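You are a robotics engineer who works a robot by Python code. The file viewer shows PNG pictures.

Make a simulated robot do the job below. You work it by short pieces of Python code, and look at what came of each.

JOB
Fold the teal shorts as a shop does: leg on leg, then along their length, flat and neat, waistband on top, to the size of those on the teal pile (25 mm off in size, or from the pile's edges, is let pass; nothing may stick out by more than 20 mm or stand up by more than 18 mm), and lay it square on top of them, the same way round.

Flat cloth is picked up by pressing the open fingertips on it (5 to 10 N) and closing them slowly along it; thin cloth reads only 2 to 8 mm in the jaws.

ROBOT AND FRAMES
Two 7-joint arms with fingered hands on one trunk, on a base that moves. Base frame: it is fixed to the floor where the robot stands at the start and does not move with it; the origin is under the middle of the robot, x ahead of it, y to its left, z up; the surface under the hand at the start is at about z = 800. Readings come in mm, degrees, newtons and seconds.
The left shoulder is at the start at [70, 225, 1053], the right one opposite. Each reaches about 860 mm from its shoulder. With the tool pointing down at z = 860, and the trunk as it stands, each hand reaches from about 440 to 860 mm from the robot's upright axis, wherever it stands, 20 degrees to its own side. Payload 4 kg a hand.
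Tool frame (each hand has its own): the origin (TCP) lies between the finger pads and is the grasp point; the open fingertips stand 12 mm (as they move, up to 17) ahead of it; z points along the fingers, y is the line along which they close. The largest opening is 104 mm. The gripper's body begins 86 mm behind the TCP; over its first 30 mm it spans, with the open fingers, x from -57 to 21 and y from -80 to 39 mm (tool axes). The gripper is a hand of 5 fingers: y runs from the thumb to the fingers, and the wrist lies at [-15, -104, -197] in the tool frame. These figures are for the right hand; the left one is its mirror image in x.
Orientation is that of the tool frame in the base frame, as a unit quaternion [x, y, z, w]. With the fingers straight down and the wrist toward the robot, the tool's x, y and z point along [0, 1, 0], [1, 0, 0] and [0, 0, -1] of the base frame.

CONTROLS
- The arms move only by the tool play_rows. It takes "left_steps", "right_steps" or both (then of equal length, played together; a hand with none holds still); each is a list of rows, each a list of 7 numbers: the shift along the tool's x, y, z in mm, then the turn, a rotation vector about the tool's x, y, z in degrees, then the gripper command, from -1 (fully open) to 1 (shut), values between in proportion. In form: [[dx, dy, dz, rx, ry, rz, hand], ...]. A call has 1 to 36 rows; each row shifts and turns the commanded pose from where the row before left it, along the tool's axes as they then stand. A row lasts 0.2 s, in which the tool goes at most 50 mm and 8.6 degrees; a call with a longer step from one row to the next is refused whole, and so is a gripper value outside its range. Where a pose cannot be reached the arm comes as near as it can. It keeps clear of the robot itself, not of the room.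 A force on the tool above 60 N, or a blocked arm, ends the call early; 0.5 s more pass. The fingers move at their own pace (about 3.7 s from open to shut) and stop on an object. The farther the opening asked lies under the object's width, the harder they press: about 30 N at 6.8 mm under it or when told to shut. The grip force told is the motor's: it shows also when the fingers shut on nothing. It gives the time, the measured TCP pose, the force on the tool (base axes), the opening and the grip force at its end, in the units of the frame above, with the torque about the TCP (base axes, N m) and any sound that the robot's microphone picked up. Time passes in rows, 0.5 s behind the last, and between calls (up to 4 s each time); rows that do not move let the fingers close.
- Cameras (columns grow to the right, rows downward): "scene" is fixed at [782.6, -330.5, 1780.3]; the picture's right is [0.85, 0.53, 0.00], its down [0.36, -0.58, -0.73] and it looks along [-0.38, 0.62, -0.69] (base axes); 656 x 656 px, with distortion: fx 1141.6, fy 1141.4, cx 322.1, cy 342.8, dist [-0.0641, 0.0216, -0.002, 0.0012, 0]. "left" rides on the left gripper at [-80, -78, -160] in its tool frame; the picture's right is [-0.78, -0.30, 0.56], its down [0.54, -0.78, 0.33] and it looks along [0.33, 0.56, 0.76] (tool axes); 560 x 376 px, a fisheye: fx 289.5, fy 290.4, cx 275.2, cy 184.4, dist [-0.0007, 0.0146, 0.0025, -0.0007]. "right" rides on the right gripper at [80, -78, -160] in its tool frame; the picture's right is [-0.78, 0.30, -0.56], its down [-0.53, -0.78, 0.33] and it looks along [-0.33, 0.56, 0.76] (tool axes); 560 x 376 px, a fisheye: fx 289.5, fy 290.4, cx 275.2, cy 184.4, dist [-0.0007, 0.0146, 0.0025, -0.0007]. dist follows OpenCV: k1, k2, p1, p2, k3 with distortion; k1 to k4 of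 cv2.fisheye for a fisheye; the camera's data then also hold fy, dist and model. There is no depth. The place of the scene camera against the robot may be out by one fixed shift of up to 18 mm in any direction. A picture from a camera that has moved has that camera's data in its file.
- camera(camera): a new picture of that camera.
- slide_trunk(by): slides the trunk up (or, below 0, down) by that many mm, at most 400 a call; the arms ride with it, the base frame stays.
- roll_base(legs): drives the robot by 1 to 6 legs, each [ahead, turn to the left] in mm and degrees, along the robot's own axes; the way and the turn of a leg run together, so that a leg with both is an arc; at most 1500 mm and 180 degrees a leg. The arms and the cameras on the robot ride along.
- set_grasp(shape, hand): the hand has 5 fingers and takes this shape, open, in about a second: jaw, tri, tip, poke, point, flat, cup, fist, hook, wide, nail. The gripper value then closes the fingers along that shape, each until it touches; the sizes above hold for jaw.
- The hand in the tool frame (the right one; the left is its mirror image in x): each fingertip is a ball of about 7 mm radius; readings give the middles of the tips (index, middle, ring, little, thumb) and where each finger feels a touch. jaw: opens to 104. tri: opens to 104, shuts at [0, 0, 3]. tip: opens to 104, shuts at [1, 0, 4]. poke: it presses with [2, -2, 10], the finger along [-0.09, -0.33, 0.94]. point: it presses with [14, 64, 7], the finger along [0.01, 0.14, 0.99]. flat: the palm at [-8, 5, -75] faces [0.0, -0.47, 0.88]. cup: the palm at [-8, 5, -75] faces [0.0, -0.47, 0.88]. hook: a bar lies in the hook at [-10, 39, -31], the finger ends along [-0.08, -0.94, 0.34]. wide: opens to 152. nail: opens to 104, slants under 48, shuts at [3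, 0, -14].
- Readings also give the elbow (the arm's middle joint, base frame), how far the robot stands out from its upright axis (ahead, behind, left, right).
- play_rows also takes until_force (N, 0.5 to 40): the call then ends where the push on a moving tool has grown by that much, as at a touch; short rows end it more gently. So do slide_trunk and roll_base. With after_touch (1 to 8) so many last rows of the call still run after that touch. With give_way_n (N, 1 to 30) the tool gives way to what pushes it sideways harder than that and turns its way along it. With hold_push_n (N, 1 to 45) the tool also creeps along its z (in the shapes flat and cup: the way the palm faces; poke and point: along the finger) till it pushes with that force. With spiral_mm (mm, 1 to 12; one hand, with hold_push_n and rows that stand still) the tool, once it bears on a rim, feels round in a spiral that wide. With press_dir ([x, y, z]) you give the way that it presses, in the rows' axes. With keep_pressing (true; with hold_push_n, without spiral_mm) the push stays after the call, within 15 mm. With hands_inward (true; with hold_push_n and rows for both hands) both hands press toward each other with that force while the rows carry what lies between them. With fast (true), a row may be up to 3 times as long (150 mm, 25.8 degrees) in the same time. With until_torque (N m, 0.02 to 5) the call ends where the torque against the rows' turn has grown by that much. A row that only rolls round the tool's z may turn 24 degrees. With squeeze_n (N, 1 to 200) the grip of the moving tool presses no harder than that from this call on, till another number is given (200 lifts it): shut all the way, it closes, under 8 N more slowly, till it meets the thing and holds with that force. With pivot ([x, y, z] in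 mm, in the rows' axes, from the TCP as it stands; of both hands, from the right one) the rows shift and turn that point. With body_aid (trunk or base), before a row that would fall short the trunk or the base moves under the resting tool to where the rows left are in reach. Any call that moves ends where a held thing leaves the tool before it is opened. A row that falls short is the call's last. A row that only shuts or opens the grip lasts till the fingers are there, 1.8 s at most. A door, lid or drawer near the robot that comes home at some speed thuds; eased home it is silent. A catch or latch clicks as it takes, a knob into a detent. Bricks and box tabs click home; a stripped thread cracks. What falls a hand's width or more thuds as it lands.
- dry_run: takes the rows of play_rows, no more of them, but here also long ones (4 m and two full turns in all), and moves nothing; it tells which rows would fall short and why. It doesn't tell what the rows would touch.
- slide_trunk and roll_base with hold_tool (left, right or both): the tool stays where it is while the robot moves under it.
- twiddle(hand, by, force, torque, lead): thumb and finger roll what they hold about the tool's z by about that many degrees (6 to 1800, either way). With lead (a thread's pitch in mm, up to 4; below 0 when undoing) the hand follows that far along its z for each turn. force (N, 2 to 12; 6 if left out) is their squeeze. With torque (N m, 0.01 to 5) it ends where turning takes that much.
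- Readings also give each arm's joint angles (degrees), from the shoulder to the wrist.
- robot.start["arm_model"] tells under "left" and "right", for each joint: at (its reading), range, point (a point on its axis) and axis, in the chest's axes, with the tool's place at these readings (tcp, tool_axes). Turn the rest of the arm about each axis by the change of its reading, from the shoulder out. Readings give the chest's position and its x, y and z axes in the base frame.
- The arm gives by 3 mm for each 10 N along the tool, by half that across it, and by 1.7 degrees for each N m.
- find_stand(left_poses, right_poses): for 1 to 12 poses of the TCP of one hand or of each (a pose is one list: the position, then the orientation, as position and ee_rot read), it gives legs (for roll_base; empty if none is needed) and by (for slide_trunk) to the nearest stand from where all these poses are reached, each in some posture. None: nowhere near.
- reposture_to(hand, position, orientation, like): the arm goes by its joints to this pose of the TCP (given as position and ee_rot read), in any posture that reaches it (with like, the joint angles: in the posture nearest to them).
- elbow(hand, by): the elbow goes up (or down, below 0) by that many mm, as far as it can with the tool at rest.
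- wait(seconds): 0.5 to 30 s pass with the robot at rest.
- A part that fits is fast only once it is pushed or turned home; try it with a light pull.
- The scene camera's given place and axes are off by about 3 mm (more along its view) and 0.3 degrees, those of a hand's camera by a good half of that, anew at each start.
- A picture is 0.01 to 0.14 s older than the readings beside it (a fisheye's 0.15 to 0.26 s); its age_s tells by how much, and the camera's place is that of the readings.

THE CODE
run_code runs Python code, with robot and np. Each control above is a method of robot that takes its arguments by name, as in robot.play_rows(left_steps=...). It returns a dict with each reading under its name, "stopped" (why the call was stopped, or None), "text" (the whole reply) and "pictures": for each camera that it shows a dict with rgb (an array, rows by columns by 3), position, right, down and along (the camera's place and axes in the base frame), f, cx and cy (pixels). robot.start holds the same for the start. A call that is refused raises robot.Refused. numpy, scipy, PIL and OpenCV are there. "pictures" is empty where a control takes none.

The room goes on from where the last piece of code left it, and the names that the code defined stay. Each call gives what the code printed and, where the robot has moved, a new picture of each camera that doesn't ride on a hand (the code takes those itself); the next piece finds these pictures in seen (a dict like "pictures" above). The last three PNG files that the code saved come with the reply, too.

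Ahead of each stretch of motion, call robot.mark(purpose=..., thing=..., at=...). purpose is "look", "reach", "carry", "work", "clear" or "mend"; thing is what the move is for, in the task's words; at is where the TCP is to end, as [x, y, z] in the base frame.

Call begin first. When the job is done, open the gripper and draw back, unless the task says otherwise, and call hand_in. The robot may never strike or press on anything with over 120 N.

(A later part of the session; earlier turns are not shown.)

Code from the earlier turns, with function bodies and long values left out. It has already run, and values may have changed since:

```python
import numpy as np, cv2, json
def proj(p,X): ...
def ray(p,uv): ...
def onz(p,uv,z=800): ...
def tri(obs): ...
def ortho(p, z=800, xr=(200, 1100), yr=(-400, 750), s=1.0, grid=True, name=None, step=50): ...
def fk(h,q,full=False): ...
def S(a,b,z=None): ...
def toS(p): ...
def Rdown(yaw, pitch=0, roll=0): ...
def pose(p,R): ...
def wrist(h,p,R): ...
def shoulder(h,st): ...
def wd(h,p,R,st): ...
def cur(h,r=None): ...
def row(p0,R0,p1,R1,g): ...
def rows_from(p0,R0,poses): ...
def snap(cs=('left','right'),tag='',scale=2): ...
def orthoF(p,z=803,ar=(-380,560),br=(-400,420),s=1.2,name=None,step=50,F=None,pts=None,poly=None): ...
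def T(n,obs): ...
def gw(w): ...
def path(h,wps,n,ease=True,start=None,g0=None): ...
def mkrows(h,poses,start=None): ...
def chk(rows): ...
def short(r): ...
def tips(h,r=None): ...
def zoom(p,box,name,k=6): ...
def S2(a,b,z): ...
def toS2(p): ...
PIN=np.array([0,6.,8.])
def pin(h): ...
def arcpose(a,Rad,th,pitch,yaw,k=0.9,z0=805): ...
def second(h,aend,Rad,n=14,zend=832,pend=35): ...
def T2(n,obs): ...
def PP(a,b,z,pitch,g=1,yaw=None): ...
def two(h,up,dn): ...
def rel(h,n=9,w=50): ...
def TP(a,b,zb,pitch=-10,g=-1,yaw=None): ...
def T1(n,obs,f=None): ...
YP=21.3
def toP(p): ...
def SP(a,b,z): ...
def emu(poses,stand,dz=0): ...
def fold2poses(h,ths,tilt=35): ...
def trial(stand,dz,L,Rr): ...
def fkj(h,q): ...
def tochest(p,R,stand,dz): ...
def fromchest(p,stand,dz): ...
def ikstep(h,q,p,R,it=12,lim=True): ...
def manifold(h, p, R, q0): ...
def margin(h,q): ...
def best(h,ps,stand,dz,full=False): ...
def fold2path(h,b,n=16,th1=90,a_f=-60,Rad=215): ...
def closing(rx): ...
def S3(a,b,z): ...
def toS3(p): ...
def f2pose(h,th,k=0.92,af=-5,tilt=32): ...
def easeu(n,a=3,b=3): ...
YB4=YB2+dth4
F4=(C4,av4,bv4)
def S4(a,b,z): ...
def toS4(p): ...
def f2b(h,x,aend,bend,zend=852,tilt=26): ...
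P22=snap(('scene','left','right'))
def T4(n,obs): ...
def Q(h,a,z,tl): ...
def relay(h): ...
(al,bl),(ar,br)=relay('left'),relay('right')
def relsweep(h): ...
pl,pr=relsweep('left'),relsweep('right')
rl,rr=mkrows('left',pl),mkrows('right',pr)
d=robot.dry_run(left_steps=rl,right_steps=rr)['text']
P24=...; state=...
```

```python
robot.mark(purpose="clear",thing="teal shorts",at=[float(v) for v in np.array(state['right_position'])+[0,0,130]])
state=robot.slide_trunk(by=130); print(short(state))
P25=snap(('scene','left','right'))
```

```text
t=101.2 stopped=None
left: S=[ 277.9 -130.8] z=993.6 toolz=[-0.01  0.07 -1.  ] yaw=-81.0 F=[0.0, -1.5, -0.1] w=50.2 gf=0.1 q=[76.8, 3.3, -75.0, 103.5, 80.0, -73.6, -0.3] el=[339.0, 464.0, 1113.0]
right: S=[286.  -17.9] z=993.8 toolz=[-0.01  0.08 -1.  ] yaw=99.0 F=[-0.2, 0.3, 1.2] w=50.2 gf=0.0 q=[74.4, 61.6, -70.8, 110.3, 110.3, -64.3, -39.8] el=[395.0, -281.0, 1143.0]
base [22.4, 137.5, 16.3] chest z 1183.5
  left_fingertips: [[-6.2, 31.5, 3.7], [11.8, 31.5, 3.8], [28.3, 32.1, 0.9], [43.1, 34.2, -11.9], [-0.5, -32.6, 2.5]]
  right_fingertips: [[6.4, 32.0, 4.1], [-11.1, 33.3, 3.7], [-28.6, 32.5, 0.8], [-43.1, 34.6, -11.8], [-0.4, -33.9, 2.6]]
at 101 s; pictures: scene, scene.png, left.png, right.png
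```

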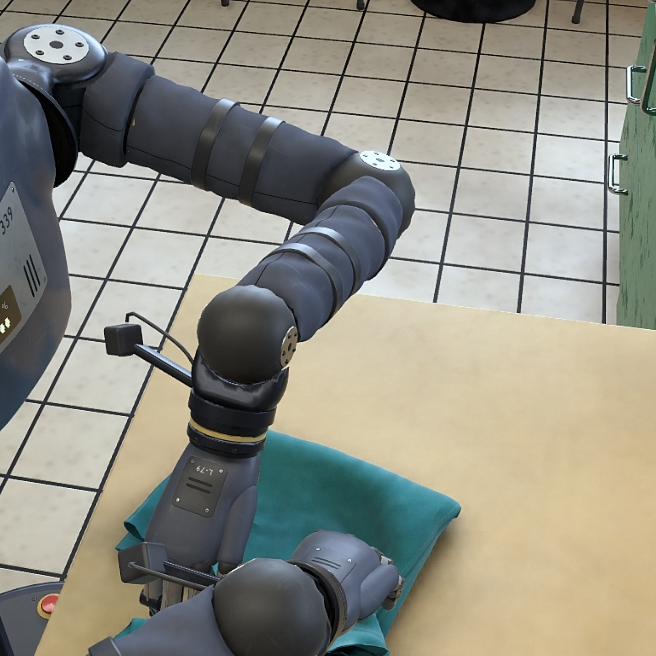

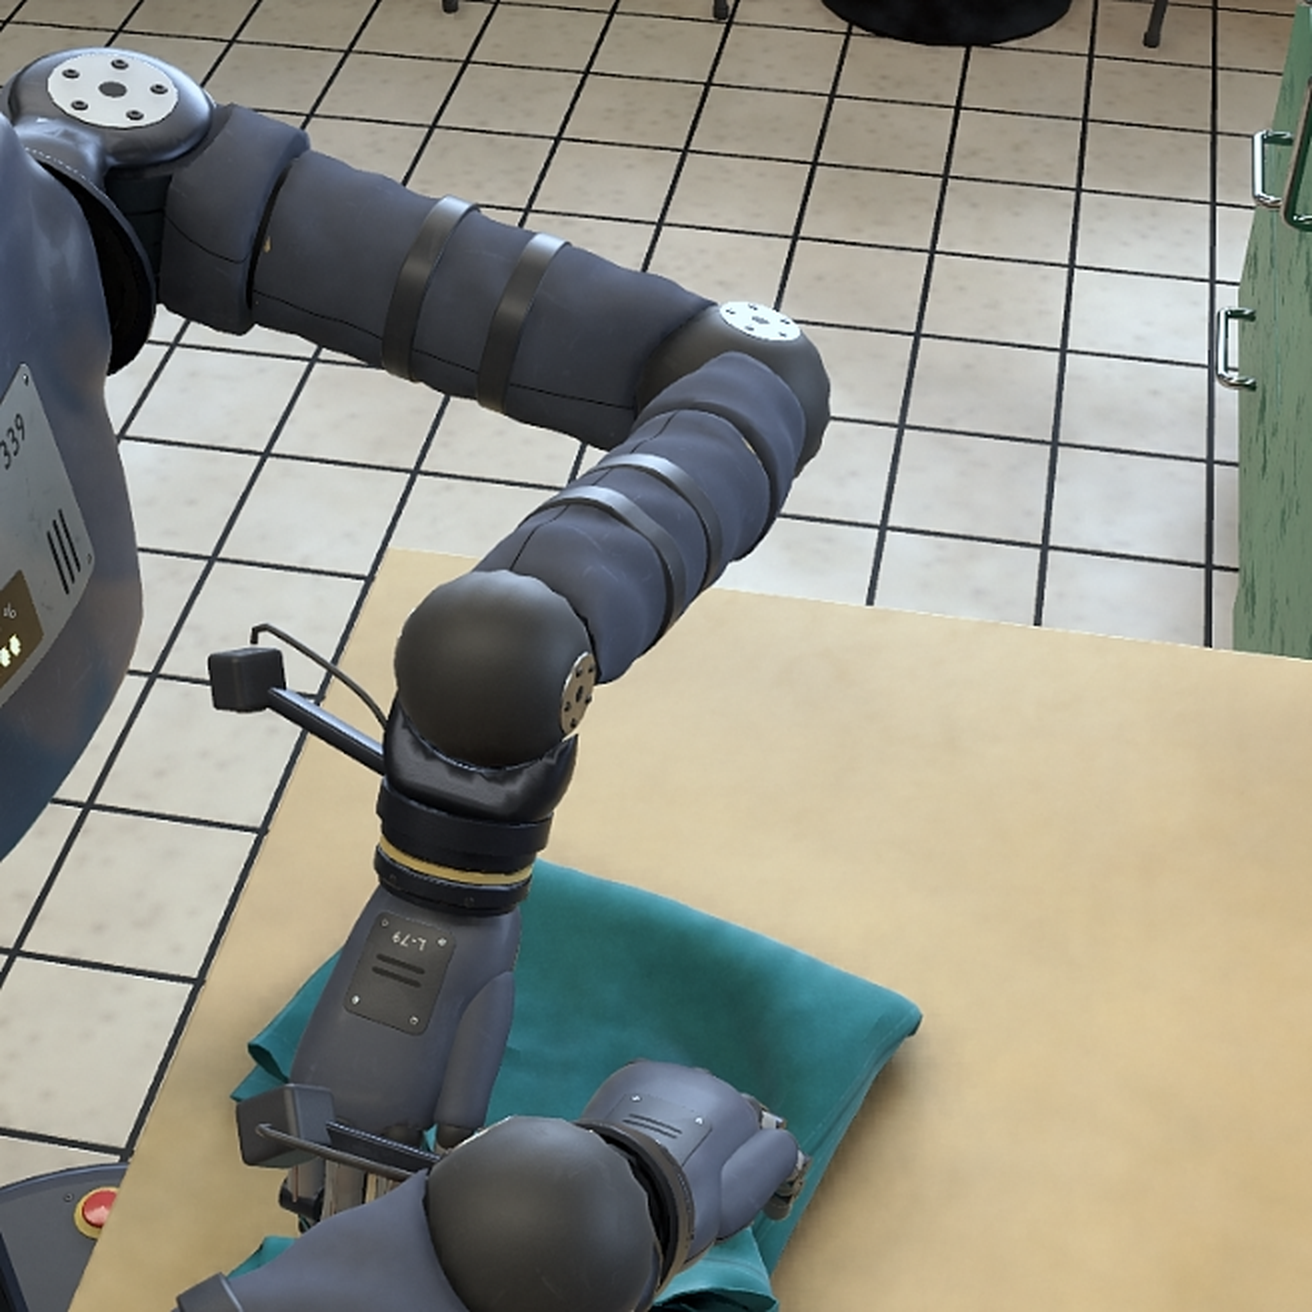

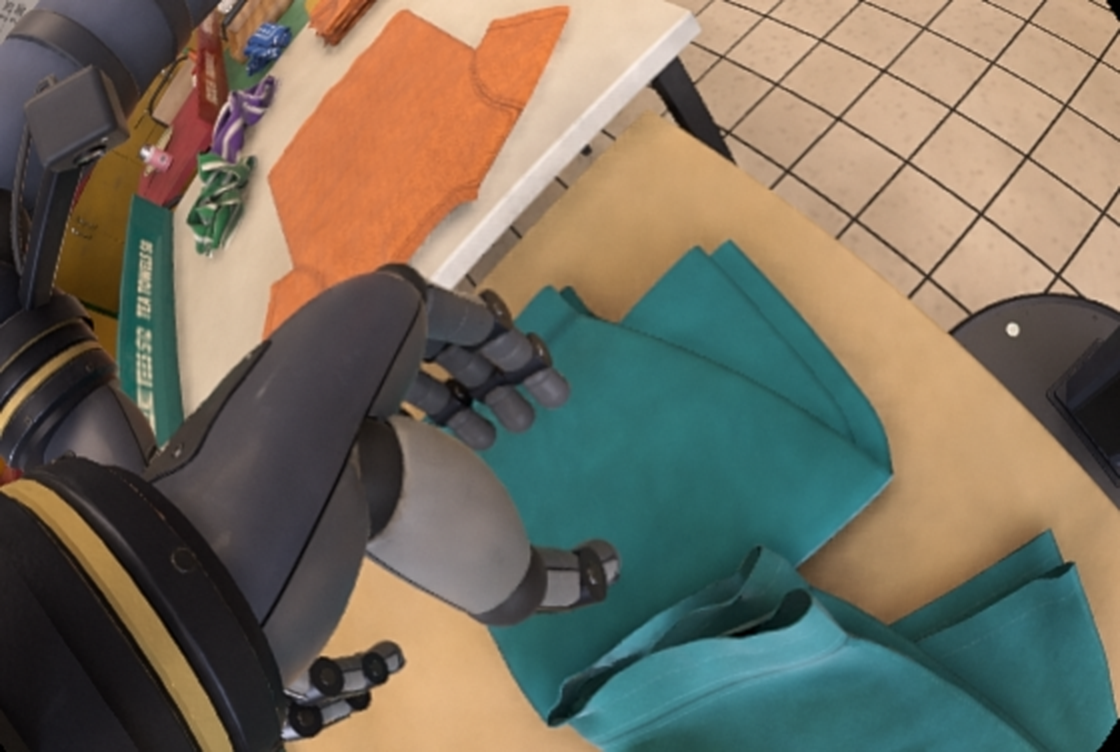

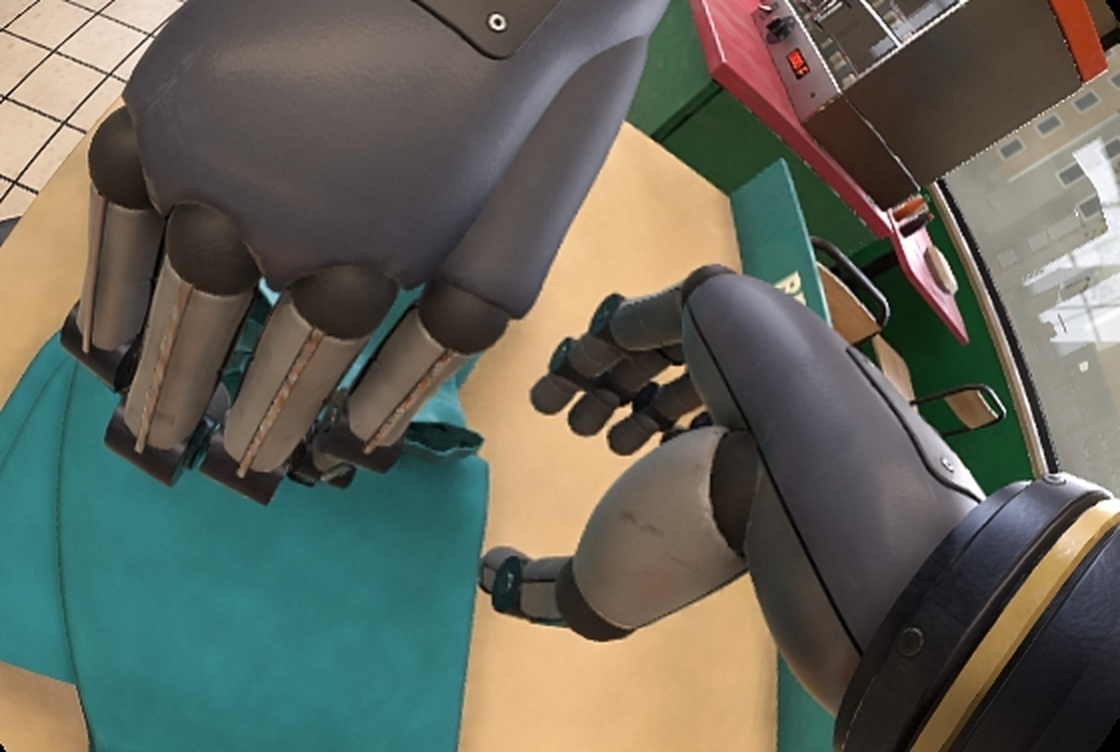

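```python
x0,y0,h0=state['robot x, y, heading']
def TL(a,b,z,pit=0,fr='4'):
    return ((S4(a,b,z),Rdown(YB4-90,pit),1) if fr=='4' else (SP(a,b,z),Rdown(YP-90,pit),1))
def TR(a,b,z,pit=0,fr='4'):
    return ((S4(a,b,z),Rdown(YB4+90,-pit),1) if fr=='4' else (SP(a,b,z),Rdown(YP+90,-pit),1))
def seq(T,b):
    return [T(10,b,950),T(10,b,815),T(40,b,950),T(150,b,1080),T(60,b,1125,0,'P'),T(180,b,1125,0,'P'),T(270,b,1125,0,'P'),T(260,b,1060,0,'P'),T(150,b,950,10,'P'),T(20,b,850,10,'P')]
for hd in (h0,8,0):
    print(hd,trial((x0,y0,hd),0,seq(TL,-235),seq(TR,-45)))
```

```text
16.3 left hand would fall short: row 7, 8, 9 (row 7: the arm would meet the robot's body; short by 68.0 mm and 0.0 degrees; another posture of the arm reaches the last pose; w
8 left hand would fall short: row 1, 3, 4, 5, 7, 8 (row 1: joint 4 at its end (1 is at the shoulder); short by 55.0 mm and 2.0 degrees; another posture of the arm reaches t
0 left hand would fall short: row 1, 2, 3, 4, 5 (row 1: joint 4 at its end (1 is at the shoulder); short by 152.0 mm and 7.0 degrees; another posture of the arm reaches the
at 101 s; pictures: scene
```

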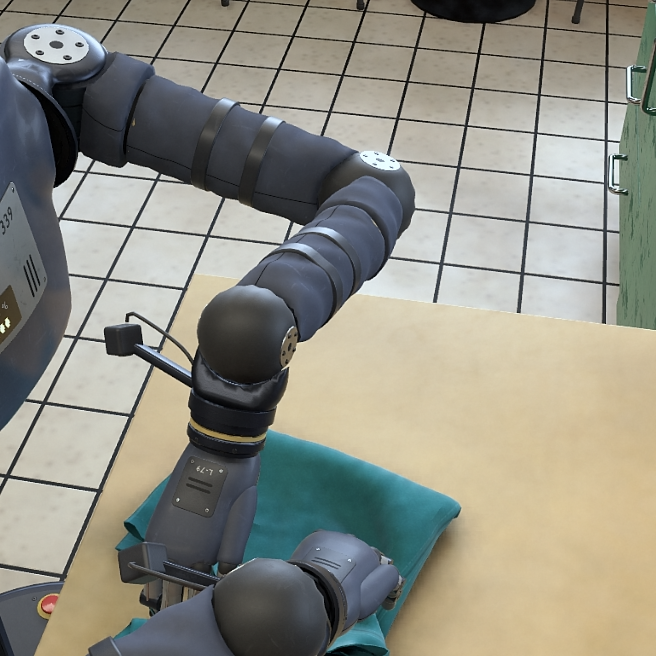

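```python
T4('waist near lower leg',[(P24['left'],(752,617)),(P25['left'],(806,590))])
T4('waist near upper leg',[(P24['left'],(680,541)),(P25['left'],(758,546))])
T4('waist far',[(P25['right'],(483,442)),(P25['left'],(550,722))])
for n,u1,u2 in [('pile hem up',(612,131),(698,246)),('pile hem low',(654,120),(729,239)),('pile near left',(895,428),(893,475)),('pile waist A',(435,202),(550,287)),('pile waist B',(458,204),(568,286))]:
    X,e=tri([(P24['left'],np.array(u1)/2-.25),(P25['left'],np.array(u2)/2-.25)]); print(n,toP(X),X[2].round(),e)
W3=58
pl=path('left',[(S4(120,-205,975),Rdown(YB4-90),gw(W3)),(S4(14,-232,900),Rdown(YB4-90),gw(W3))],12)
pr=path('right',[(S4(120,-42,975),Rdown(YB4+90),gw(W3)),(S4(22,-48,900),Rdown(YB4+90),gw(W3))],12)
rl,rr=mkrows('left',pl),mkrows('right',pr); print(chk(rl),chk(rr))
d=robot.dry_run(left_steps=rl,right_steps=rr)['text']; print(d.split('\n')[0])
if d.startswith('every row'):
    robot.mark(purpose="reach",thing="fold of the teal shorts",at=[float(v) for v in pr[-1][0]])
    state=robot.play_rows(left_steps=rl,right_steps=rr); print(short(state))
    P26=snap(('scene','left','right'))
```

```text
waist near lower leg [363.5 142.9 843.2] [ 227.9 -177.6] [0.0, 0.0]
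waist near upper leg [383.2 110.8 835.1] [ 262.7 -163.3] [0.5, 0.5]
waist far [533.1 184.5 851.6] [213.4  -3.6] [1.7, 1.7]
pile hem up [ 187.4 -287.4] 828.0 [0.3, 0.3]
pile hem low [ 176.9 -305.9] 823.0 [0.4, 0.4]
pile near left [  -7.  -270.1] 840.0 [0.2, 0.2]
pile waist A [ 254.  -192.2] 831.0 [0.7, 0.7]
pile waist B [ 252.4 -200.4] 818.0 [0.1, 0.1]
(np.float64(33.0), np.float64(0.7)) (np.float64(31.2), np.float64(0.7))
every row is in reach
t=104.1 stopped=None
left: S=[ -10.6 -193.8] z=901.1 toolz=[-0.    0.01 -1.  ] yaw=-80.9 F=[-0.9, 0.3, -0.3] w=56.6 gf=0.1 q=[52.9, 64.4, -69.0, 137.2, 88.6, -60.2, -32.2] el=[74.0, 688.0, 1093.0]
right: S=[ 13.5 -11.7] z=900.4 toolz=[ 0. -0. -1.] yaw=98.9 F=[0.3, -0.9, 0.5] w=57.0 gf=0.0 q=[74.5, 16.6, -85.2, 91.6, 81.5, -54.4, -10.5] el=[473.0, -44.0, 1099.0]
base [22.4, 137.5, 16.3] chest z 1183.7
  left_fingertips: [[-5.6, 35.8, 4.2], [11.2, 36.0, 4.1], [27.8, 36.7, 0.0], [43.4, 38.3, -12.4], [0.4, -36.3, 2.6]]
  right_fingertips: [[5.6, 36.0, 3.8], [-10.8, 35.6, 3.4], [-28.1, 36.3, 0.2], [-41.9, 39.1, -11.3], [-0.1, -37.4, 2.4]]
  left joints allow a turn about the tool's z of: [200.0, -20.0]
  right joints allow a turn about the tool's z of: [170.0, -100.0]
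at 104 s; pictures: scene, scene.png, left.png, right.png
```

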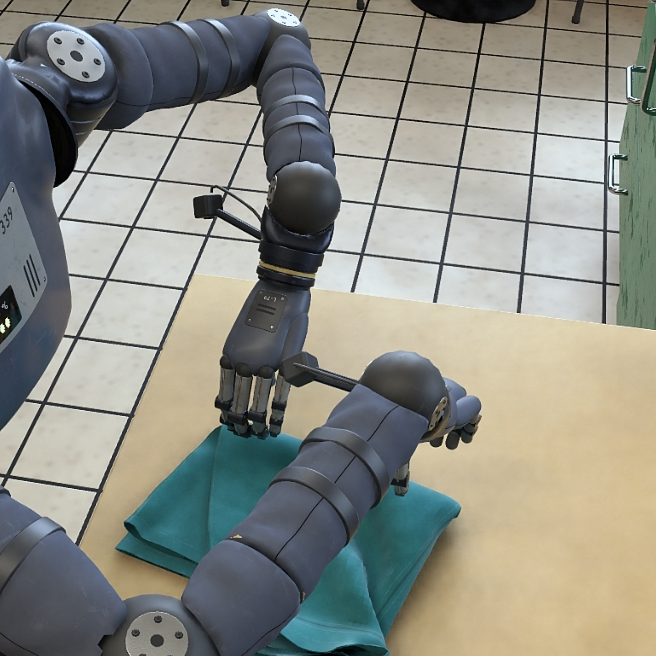

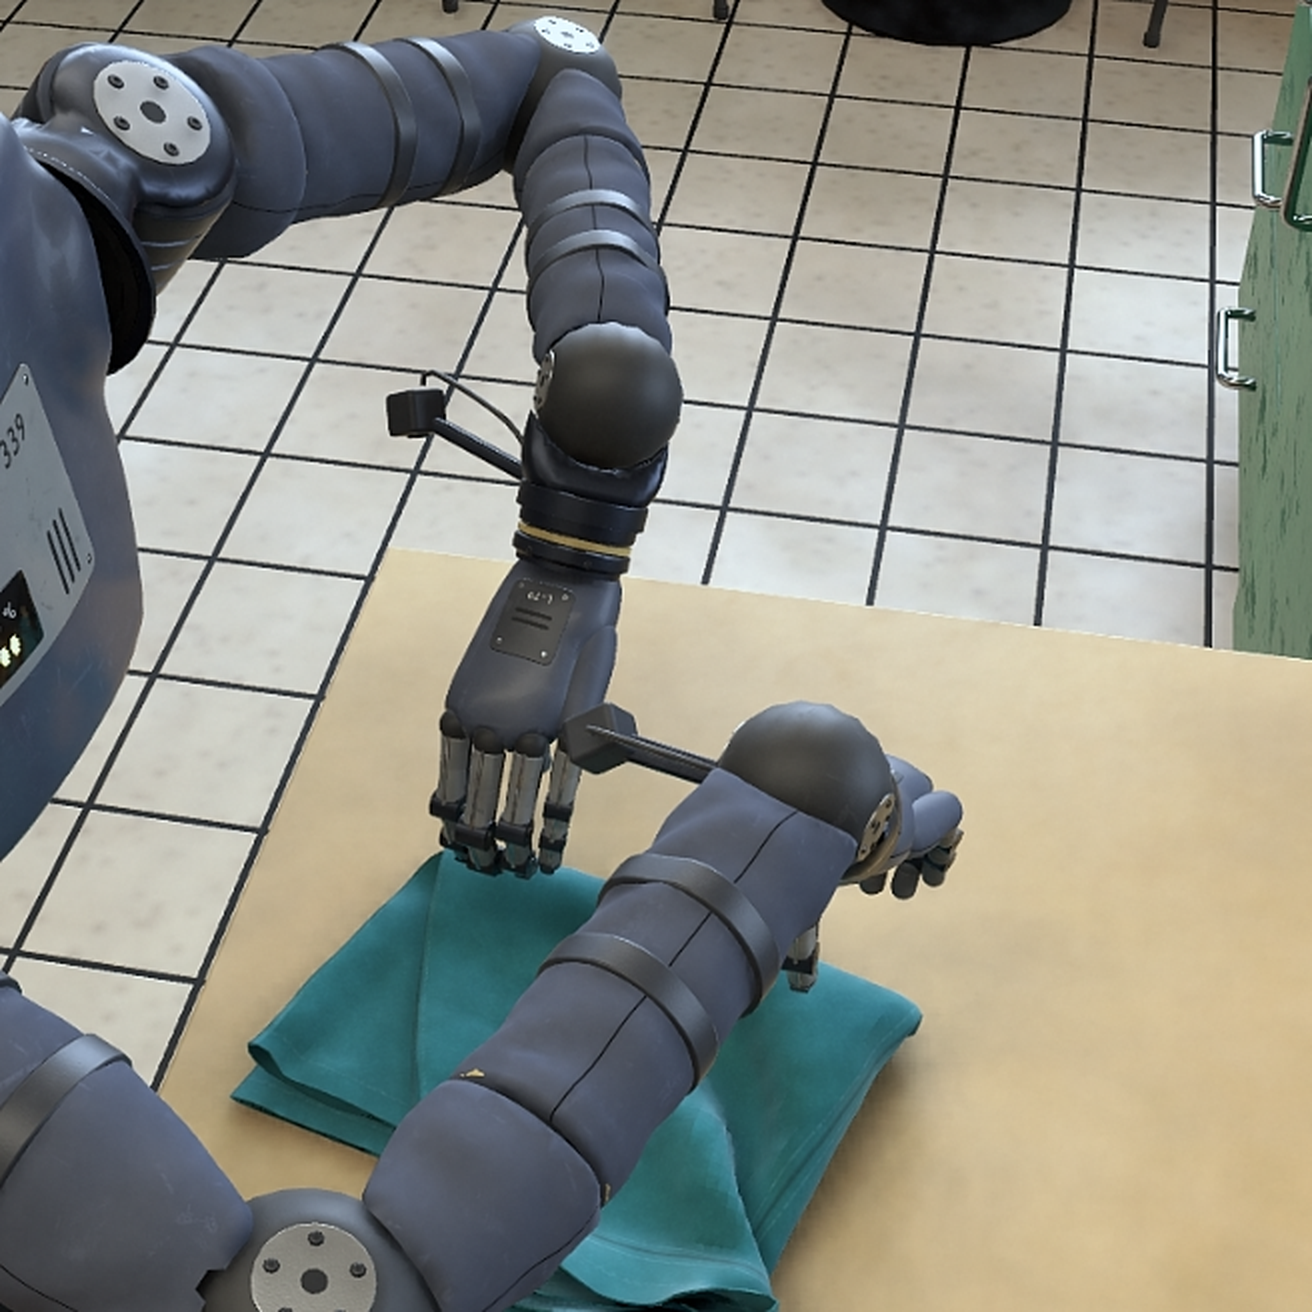

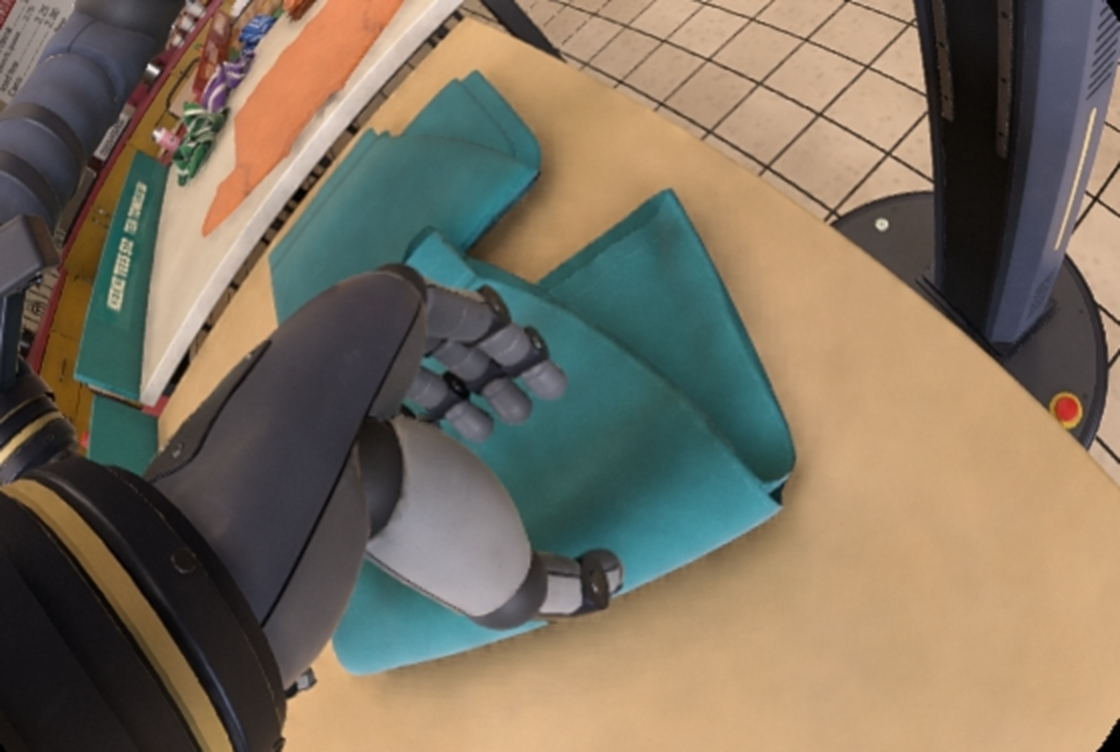

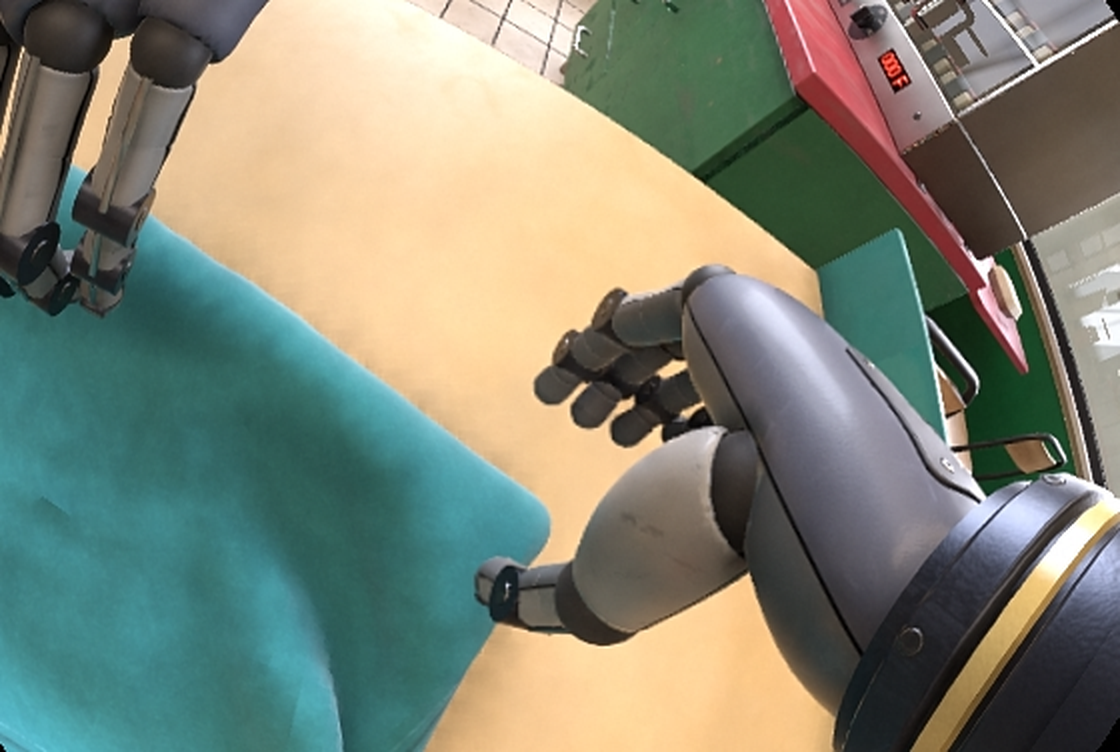

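```python
orthoF(P26['left'],z=815,ar=(-80,300),br=(-340,40),s=2.2,name='a.png',F=F4,step=20)
orthoF(P26['right'],z=815,ar=(-80,300),br=(-340,40),s=2.2,name='b.png',F=F4,step=20)
orthoF(P25['left'],z=825,ar=(20,400),br=(-340,40),s=2.2,name='c.png',F=F4,step=20)
# fold profile from three tangent rays
def sil(p,z,b,rng=(-70,40)):
    A=np.arange(*rng,0.25); X=np.array([S4(a,b,z) for a in A]); uv=proj(p,X).astype(np.float32)
    c=cv2.remap(p['rgb'],uv[None,:,0],uv[None,:,1],cv2.INTER_LINEAR)[0].astype(float); t=(c[:,1]-c[:,0])>15
    return A[np.argmax(t)] if t.any() else None
for b in (-30,-70,-120,-170,-215,-260):
    L=[]
    for p in (P26['left'],P26['right'],P24['scene'] if b>-190 else P25['scene']):
        a=sil(p,815,b); ca=toS4(p['position'])[0]; L.append((a,round(ca),round(p['position'][2])))
    print(b,L)
```

```text
-30 [(np.float64(-1.5), -63, 1062), (np.float64(-9.75), 100, 1061), (np.float64(-12.5), 761, 1780)]
-70 [(np.float64(-5.5), -63, 1062), (np.float64(-13.75), 100, 1061), (np.float64(-18.0), 761, 1780)]
-120 [(np.float64(-9.25), -63, 1062), (np.float64(-18.5), 100, 1061), (np.float64(-23.0), 761, 1780)]
-170 [(np.float64(19.5), -63, 1062), (np.float64(-22.0), 100, 1061), (np.float64(-26.25), 761, 1780)]
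-215 [(np.float64(-13.25), -63, 1062), (np.float64(-21.0), 100, 1061), (np.float64(-25.5), 761, 1780)]
-260 [(np.float64(-13.5), -63, 1062), (np.float64(3.25), 100, 1061), (None, 761, 1780)]
at 104 s; pictures: a.png, b.png, c.png
```

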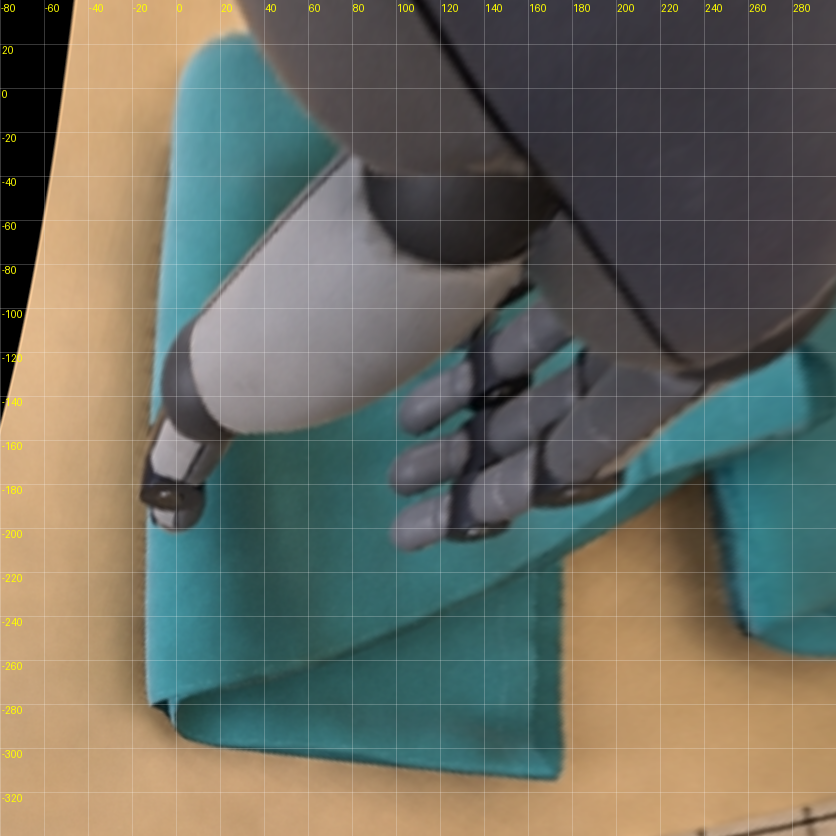

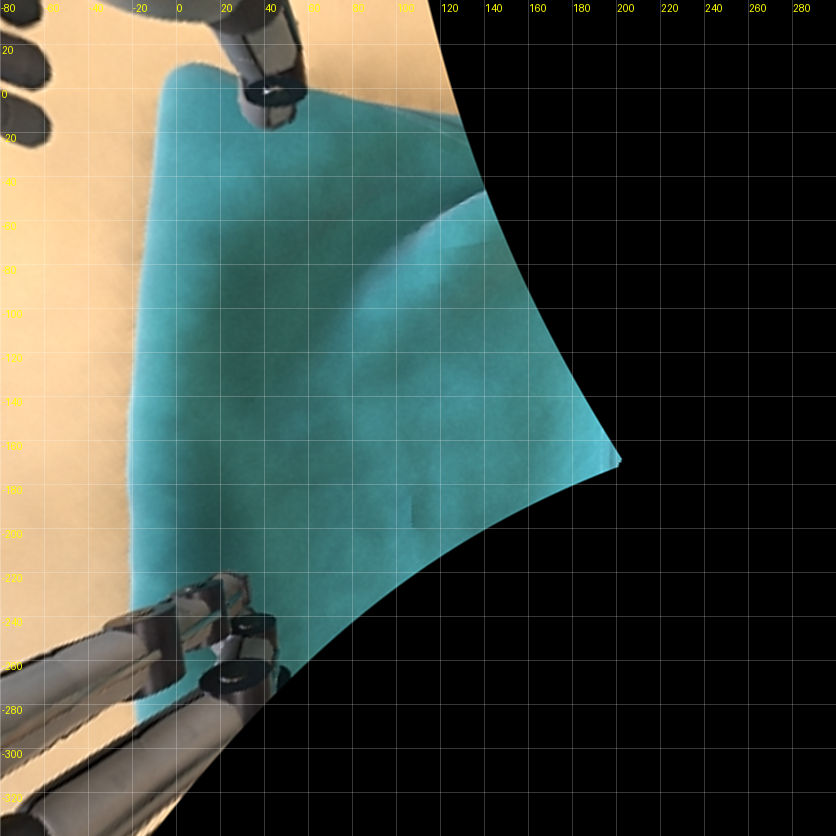

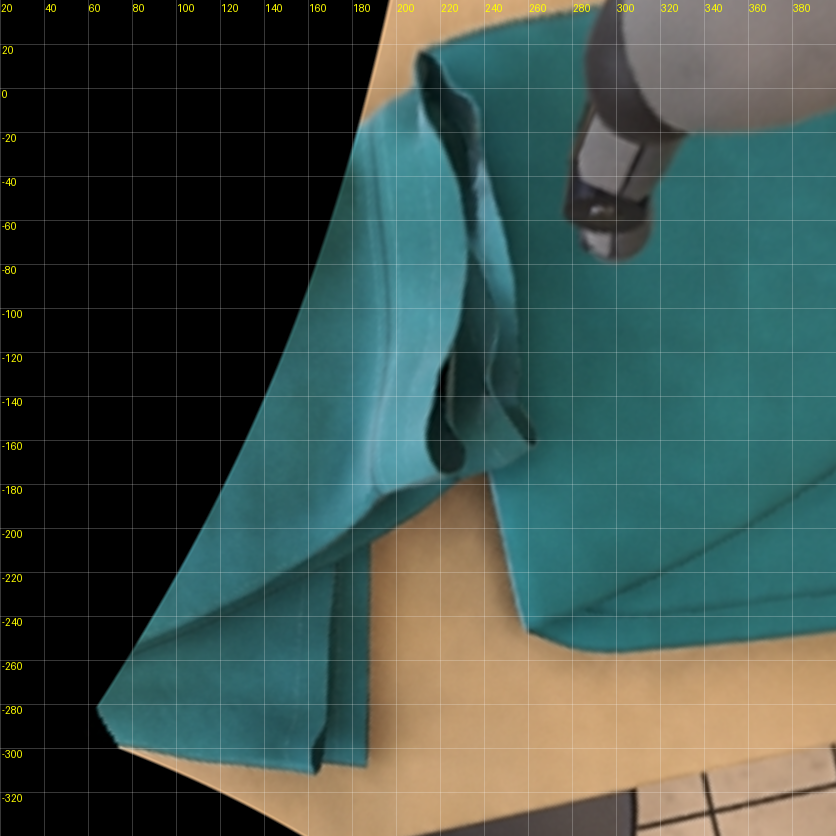

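```python
W3=47; g=gw(W3)
gl=(S4(7,-240,819),Rdown(YB4-90,8),g); gr=(S4(18,-48,819),Rdown(YB4+90,-6),g)
pl=path('left',[(S4(5,-239,858),gl[1],g),gl],8); pr=path('right',[(S4(16,-48,858),gr[1],g),gr],8)
rl,rr=mkrows('left',pl),mkrows('right',pr); print(chk(rl),chk(rr))
d=robot.dry_run(left_steps=rl,right_steps=rr)['text']; print(d.split('\n')[0])
if d.startswith('every row'):
    robot.mark(purpose="reach",thing="fold of the teal shorts",at=[float(v) for v in gr[0]])
    state=robot.play_rows(left_steps=rl,right_steps=rr); print(short(state))
    hold=[[0,0,1,0,0,0,g]]+[[0,0,0,0,0,0,g]]*5
    state=robot.play_rows(left_steps=hold,right_steps=hold,hold_push_n=7); print(short(state))
    print([ (toS4(t),round(t[2],1)) for t in tips('left')]); print([ (toS4(t),round(t[2],1)) for t in tips('right')])
    P27=snap(('left','right'))
```

```text
(np.float64(13.7), np.float64(2.5)) (np.float64(13.2), np.float64(1.8))
every row is in reach
t=106.2 stopped=None
left: S=[ -17.2 -201.9] z=818.7 toolz=[ 0.02 -0.14 -0.99] yaw=-81.0 F=[-0.1, 1.0, 1.0] w=47.5 gf=0.0 q=[38.8, 67.3, -72.8, 128.0, 92.5, -44.6, -54.4] el=[37.0, 686.0, 1074.0]
right: S=[  8.8 -10.1] z=819.8 toolz=[ 0.02 -0.1  -0.99] yaw=99.1 F=[-0.4, 1.5, 2.7] w=47.1 gf=0.2 q=[70.1, 11.3, -91.0, 82.6, 77.8, -52.2, -12.9] el=[462.0, -16.0, 1072.0]
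base [22.4, 137.5, 16.3] chest z 1183.7
  left_fingertips: [[-6.3, 30.8, 4.0], [10.9, 31.3, 3.7], [27.6, 30.9, 1.0], [42.1, 32.8, -11.8], [0.1, -32.5, 4.1]]
  right_fingertips: [[5.2, 31.3, 4.7], [-10.6, 31.2, 3.7], [-27.1, 31.0, 1.3], [-42.0, 33.2, -11.8], [0.9, -31.3, 2.7]]
  left joints allow a turn about the tool's z of: [220.0, -50.0]
  right joints allow a turn about the tool's z of: [140.0, -70.0]
t=107.9 stopped=None
left: S=[ -16.9 -201.7] z=817.2 toolz=[ 0.02 -0.14 -0.99] yaw=-81.0 F=[-0.3, 1.2, 6.1] w=46.0 gf=0.1 q=[38.8, 67.0, -72.8, 127.8, 91.9, -44.7, -54.1] el=[39.0, 685.0, 1073.0]
right: S=[  8.9 -11.1] z=815.7 toolz=[ 0.02 -0.1  -0.99] yaw=99.1 F=[-0.6, 2.0, 6.3] w=47.1 gf=0.0 q=[69.7, 11.2, -91.2, 82.2, 77.5, -52.0, -13.0] el=[461.0, -15.0, 1070.0]
base [22.4, 137.5, 16.3] chest z 1183.7
  left_fingertips: [[-6.3, 30.8, 4.0], [10.9, 31.3, 3.7], [27.6, 30.9, 1.0], [42.1, 32.8, -11.8], [0.3, -30.3, 3.7]]
  left_touch: [-, -, -, -, [-3.9, -34.6, 13.2]]
  right_fingertips: [[5.6, 30.2, 4.3], [-10.6, 31.2, 3.7], [-27.1, 31.0, 1.3], [-42.0, 33.2, -11.8], [0.6, -31.6, 2.7]]
  right_touch: [[8.8, 31.2, 12.7], -, -, -, -]
  left joints allow a turn about the tool's z of: [220.0, -60.0]
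  right joints allow a turn about the tool's z of: [140.0, -70.0]
[(array([  38.6, -246.7]), np.float64(817.6)), (array([  39.1, -229.5]), np.float64(818.0)), (array([  38.3, -212.8]), np.float64(820.6)), (array([  38.4, -198.3]), np.float64(833.6)), (array([ -21.9, -240. ]), np.float64(809.2))]
[(array([-11.9, -53.9]), np.float64(808.3)), (array([-12.9, -37.7]), np.float64(808.8)), (array([-13. , -21.2]), np.float64(811.3)), (array([-16.5,  -6.3]), np.float64(824.1)), (array([ 49.4, -48.9]), np.float64(816.2))]
at 108 s; pictures: scene, left.png, right.png
```

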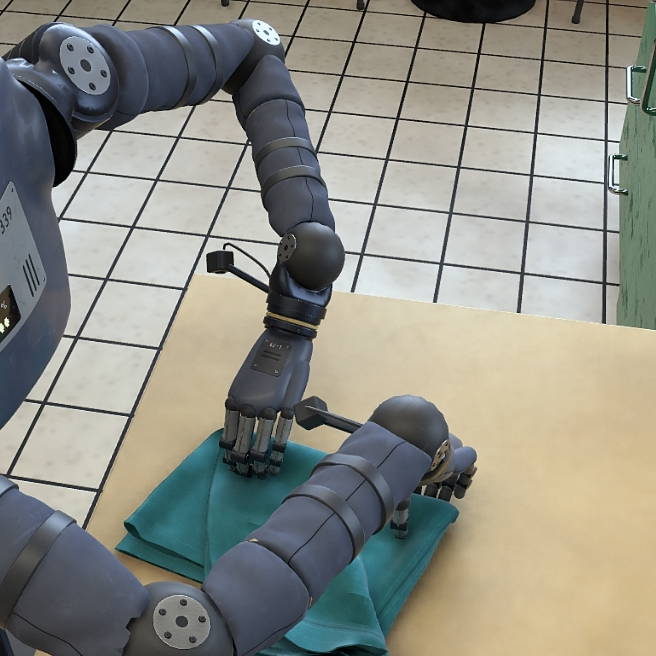

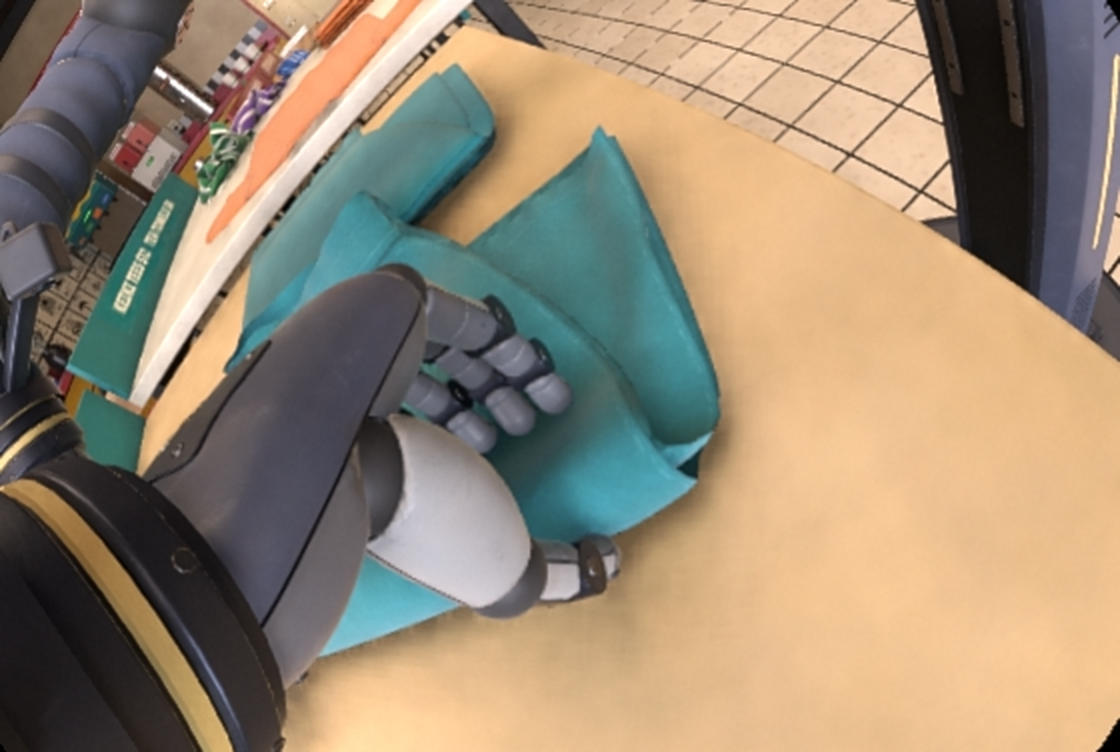

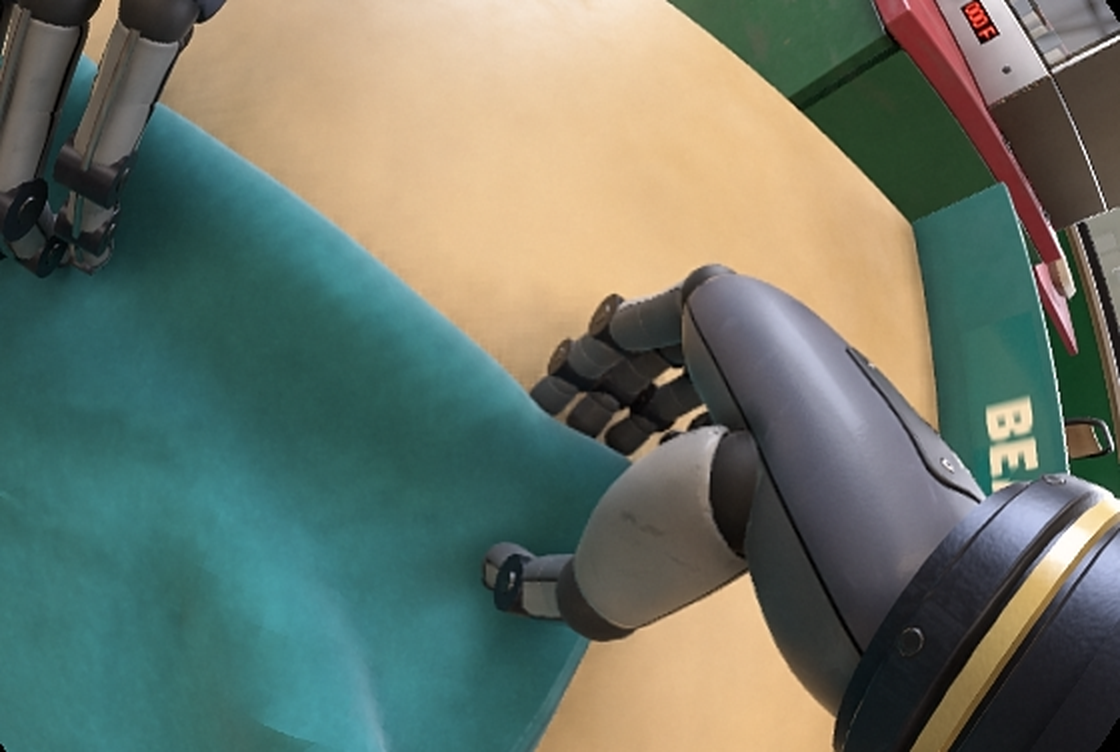

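```python
ws=[43,39,35,31,27,23,19,15,10,5,0]
def closing2(s): return [[0,0,0,s*(0.6 if i>=2 else 0),0,0,gw(w)] for i,w in enumerate(ws)]+[[0,0,0,0,0,0,1]]*2
robot.mark(purpose="reach",thing="fold of the teal shorts",at=[float(v) for v in state['right_position']])
state=robot.play_rows(left_steps=closing2(-1),right_steps=closing2(1),hold_push_n=7); print(short(state))
P28=snap(('scene','left','right'))
```

```text
t=112.6 stopped=None
left: S=[ -13.5 -199.9] z=817.3 toolz=[ 0.05 -0.24 -0.97] yaw=-80.8 F=[4.8, 0.4, 9.3] w=13.7 gf=29.9 q=[35.5, 68.1, -71.0, 125.1, 102.4, -41.3, -65.8] el=[29.0, 685.0, 1073.0]
right: S=[  8.9 -12.1] z=816.0 toolz=[ 0.03 -0.19 -0.98] yaw=99.2 F=[-3.4, -0.8, 7.6] w=14.1 gf=29.9 q=[71.4, 8.0, -92.3, 79.7, 77.7, -56.6, -11.6] el=[461.0, 3.0, 1078.0]
base [22.4, 137.5, 16.3] chest z 1183.7
  left_fingertips: [[-8.5, 15.7, 3.6], [11.2, 16.2, 3.7], [28.2, 12.8, -0.1], [43.5, 12.2, -11.4], [-2.6, -1.4, -2.3]]
  right_fingertips: [[3.8, 17.2, 4.1], [-10.8, 15.9, 3.8], [-27.2, 13.2, 0.3], [-42.0, 11.6, -11.6], [0.7, -7.5, 1.5]]
  left joints allow a turn about the tool's z of: [220.0, -20.0]
  right joints allow a turn about the tool's z of: [120.0, -60.0]
at 113 s; pictures: scene, scene.png, left.png, right.png
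```

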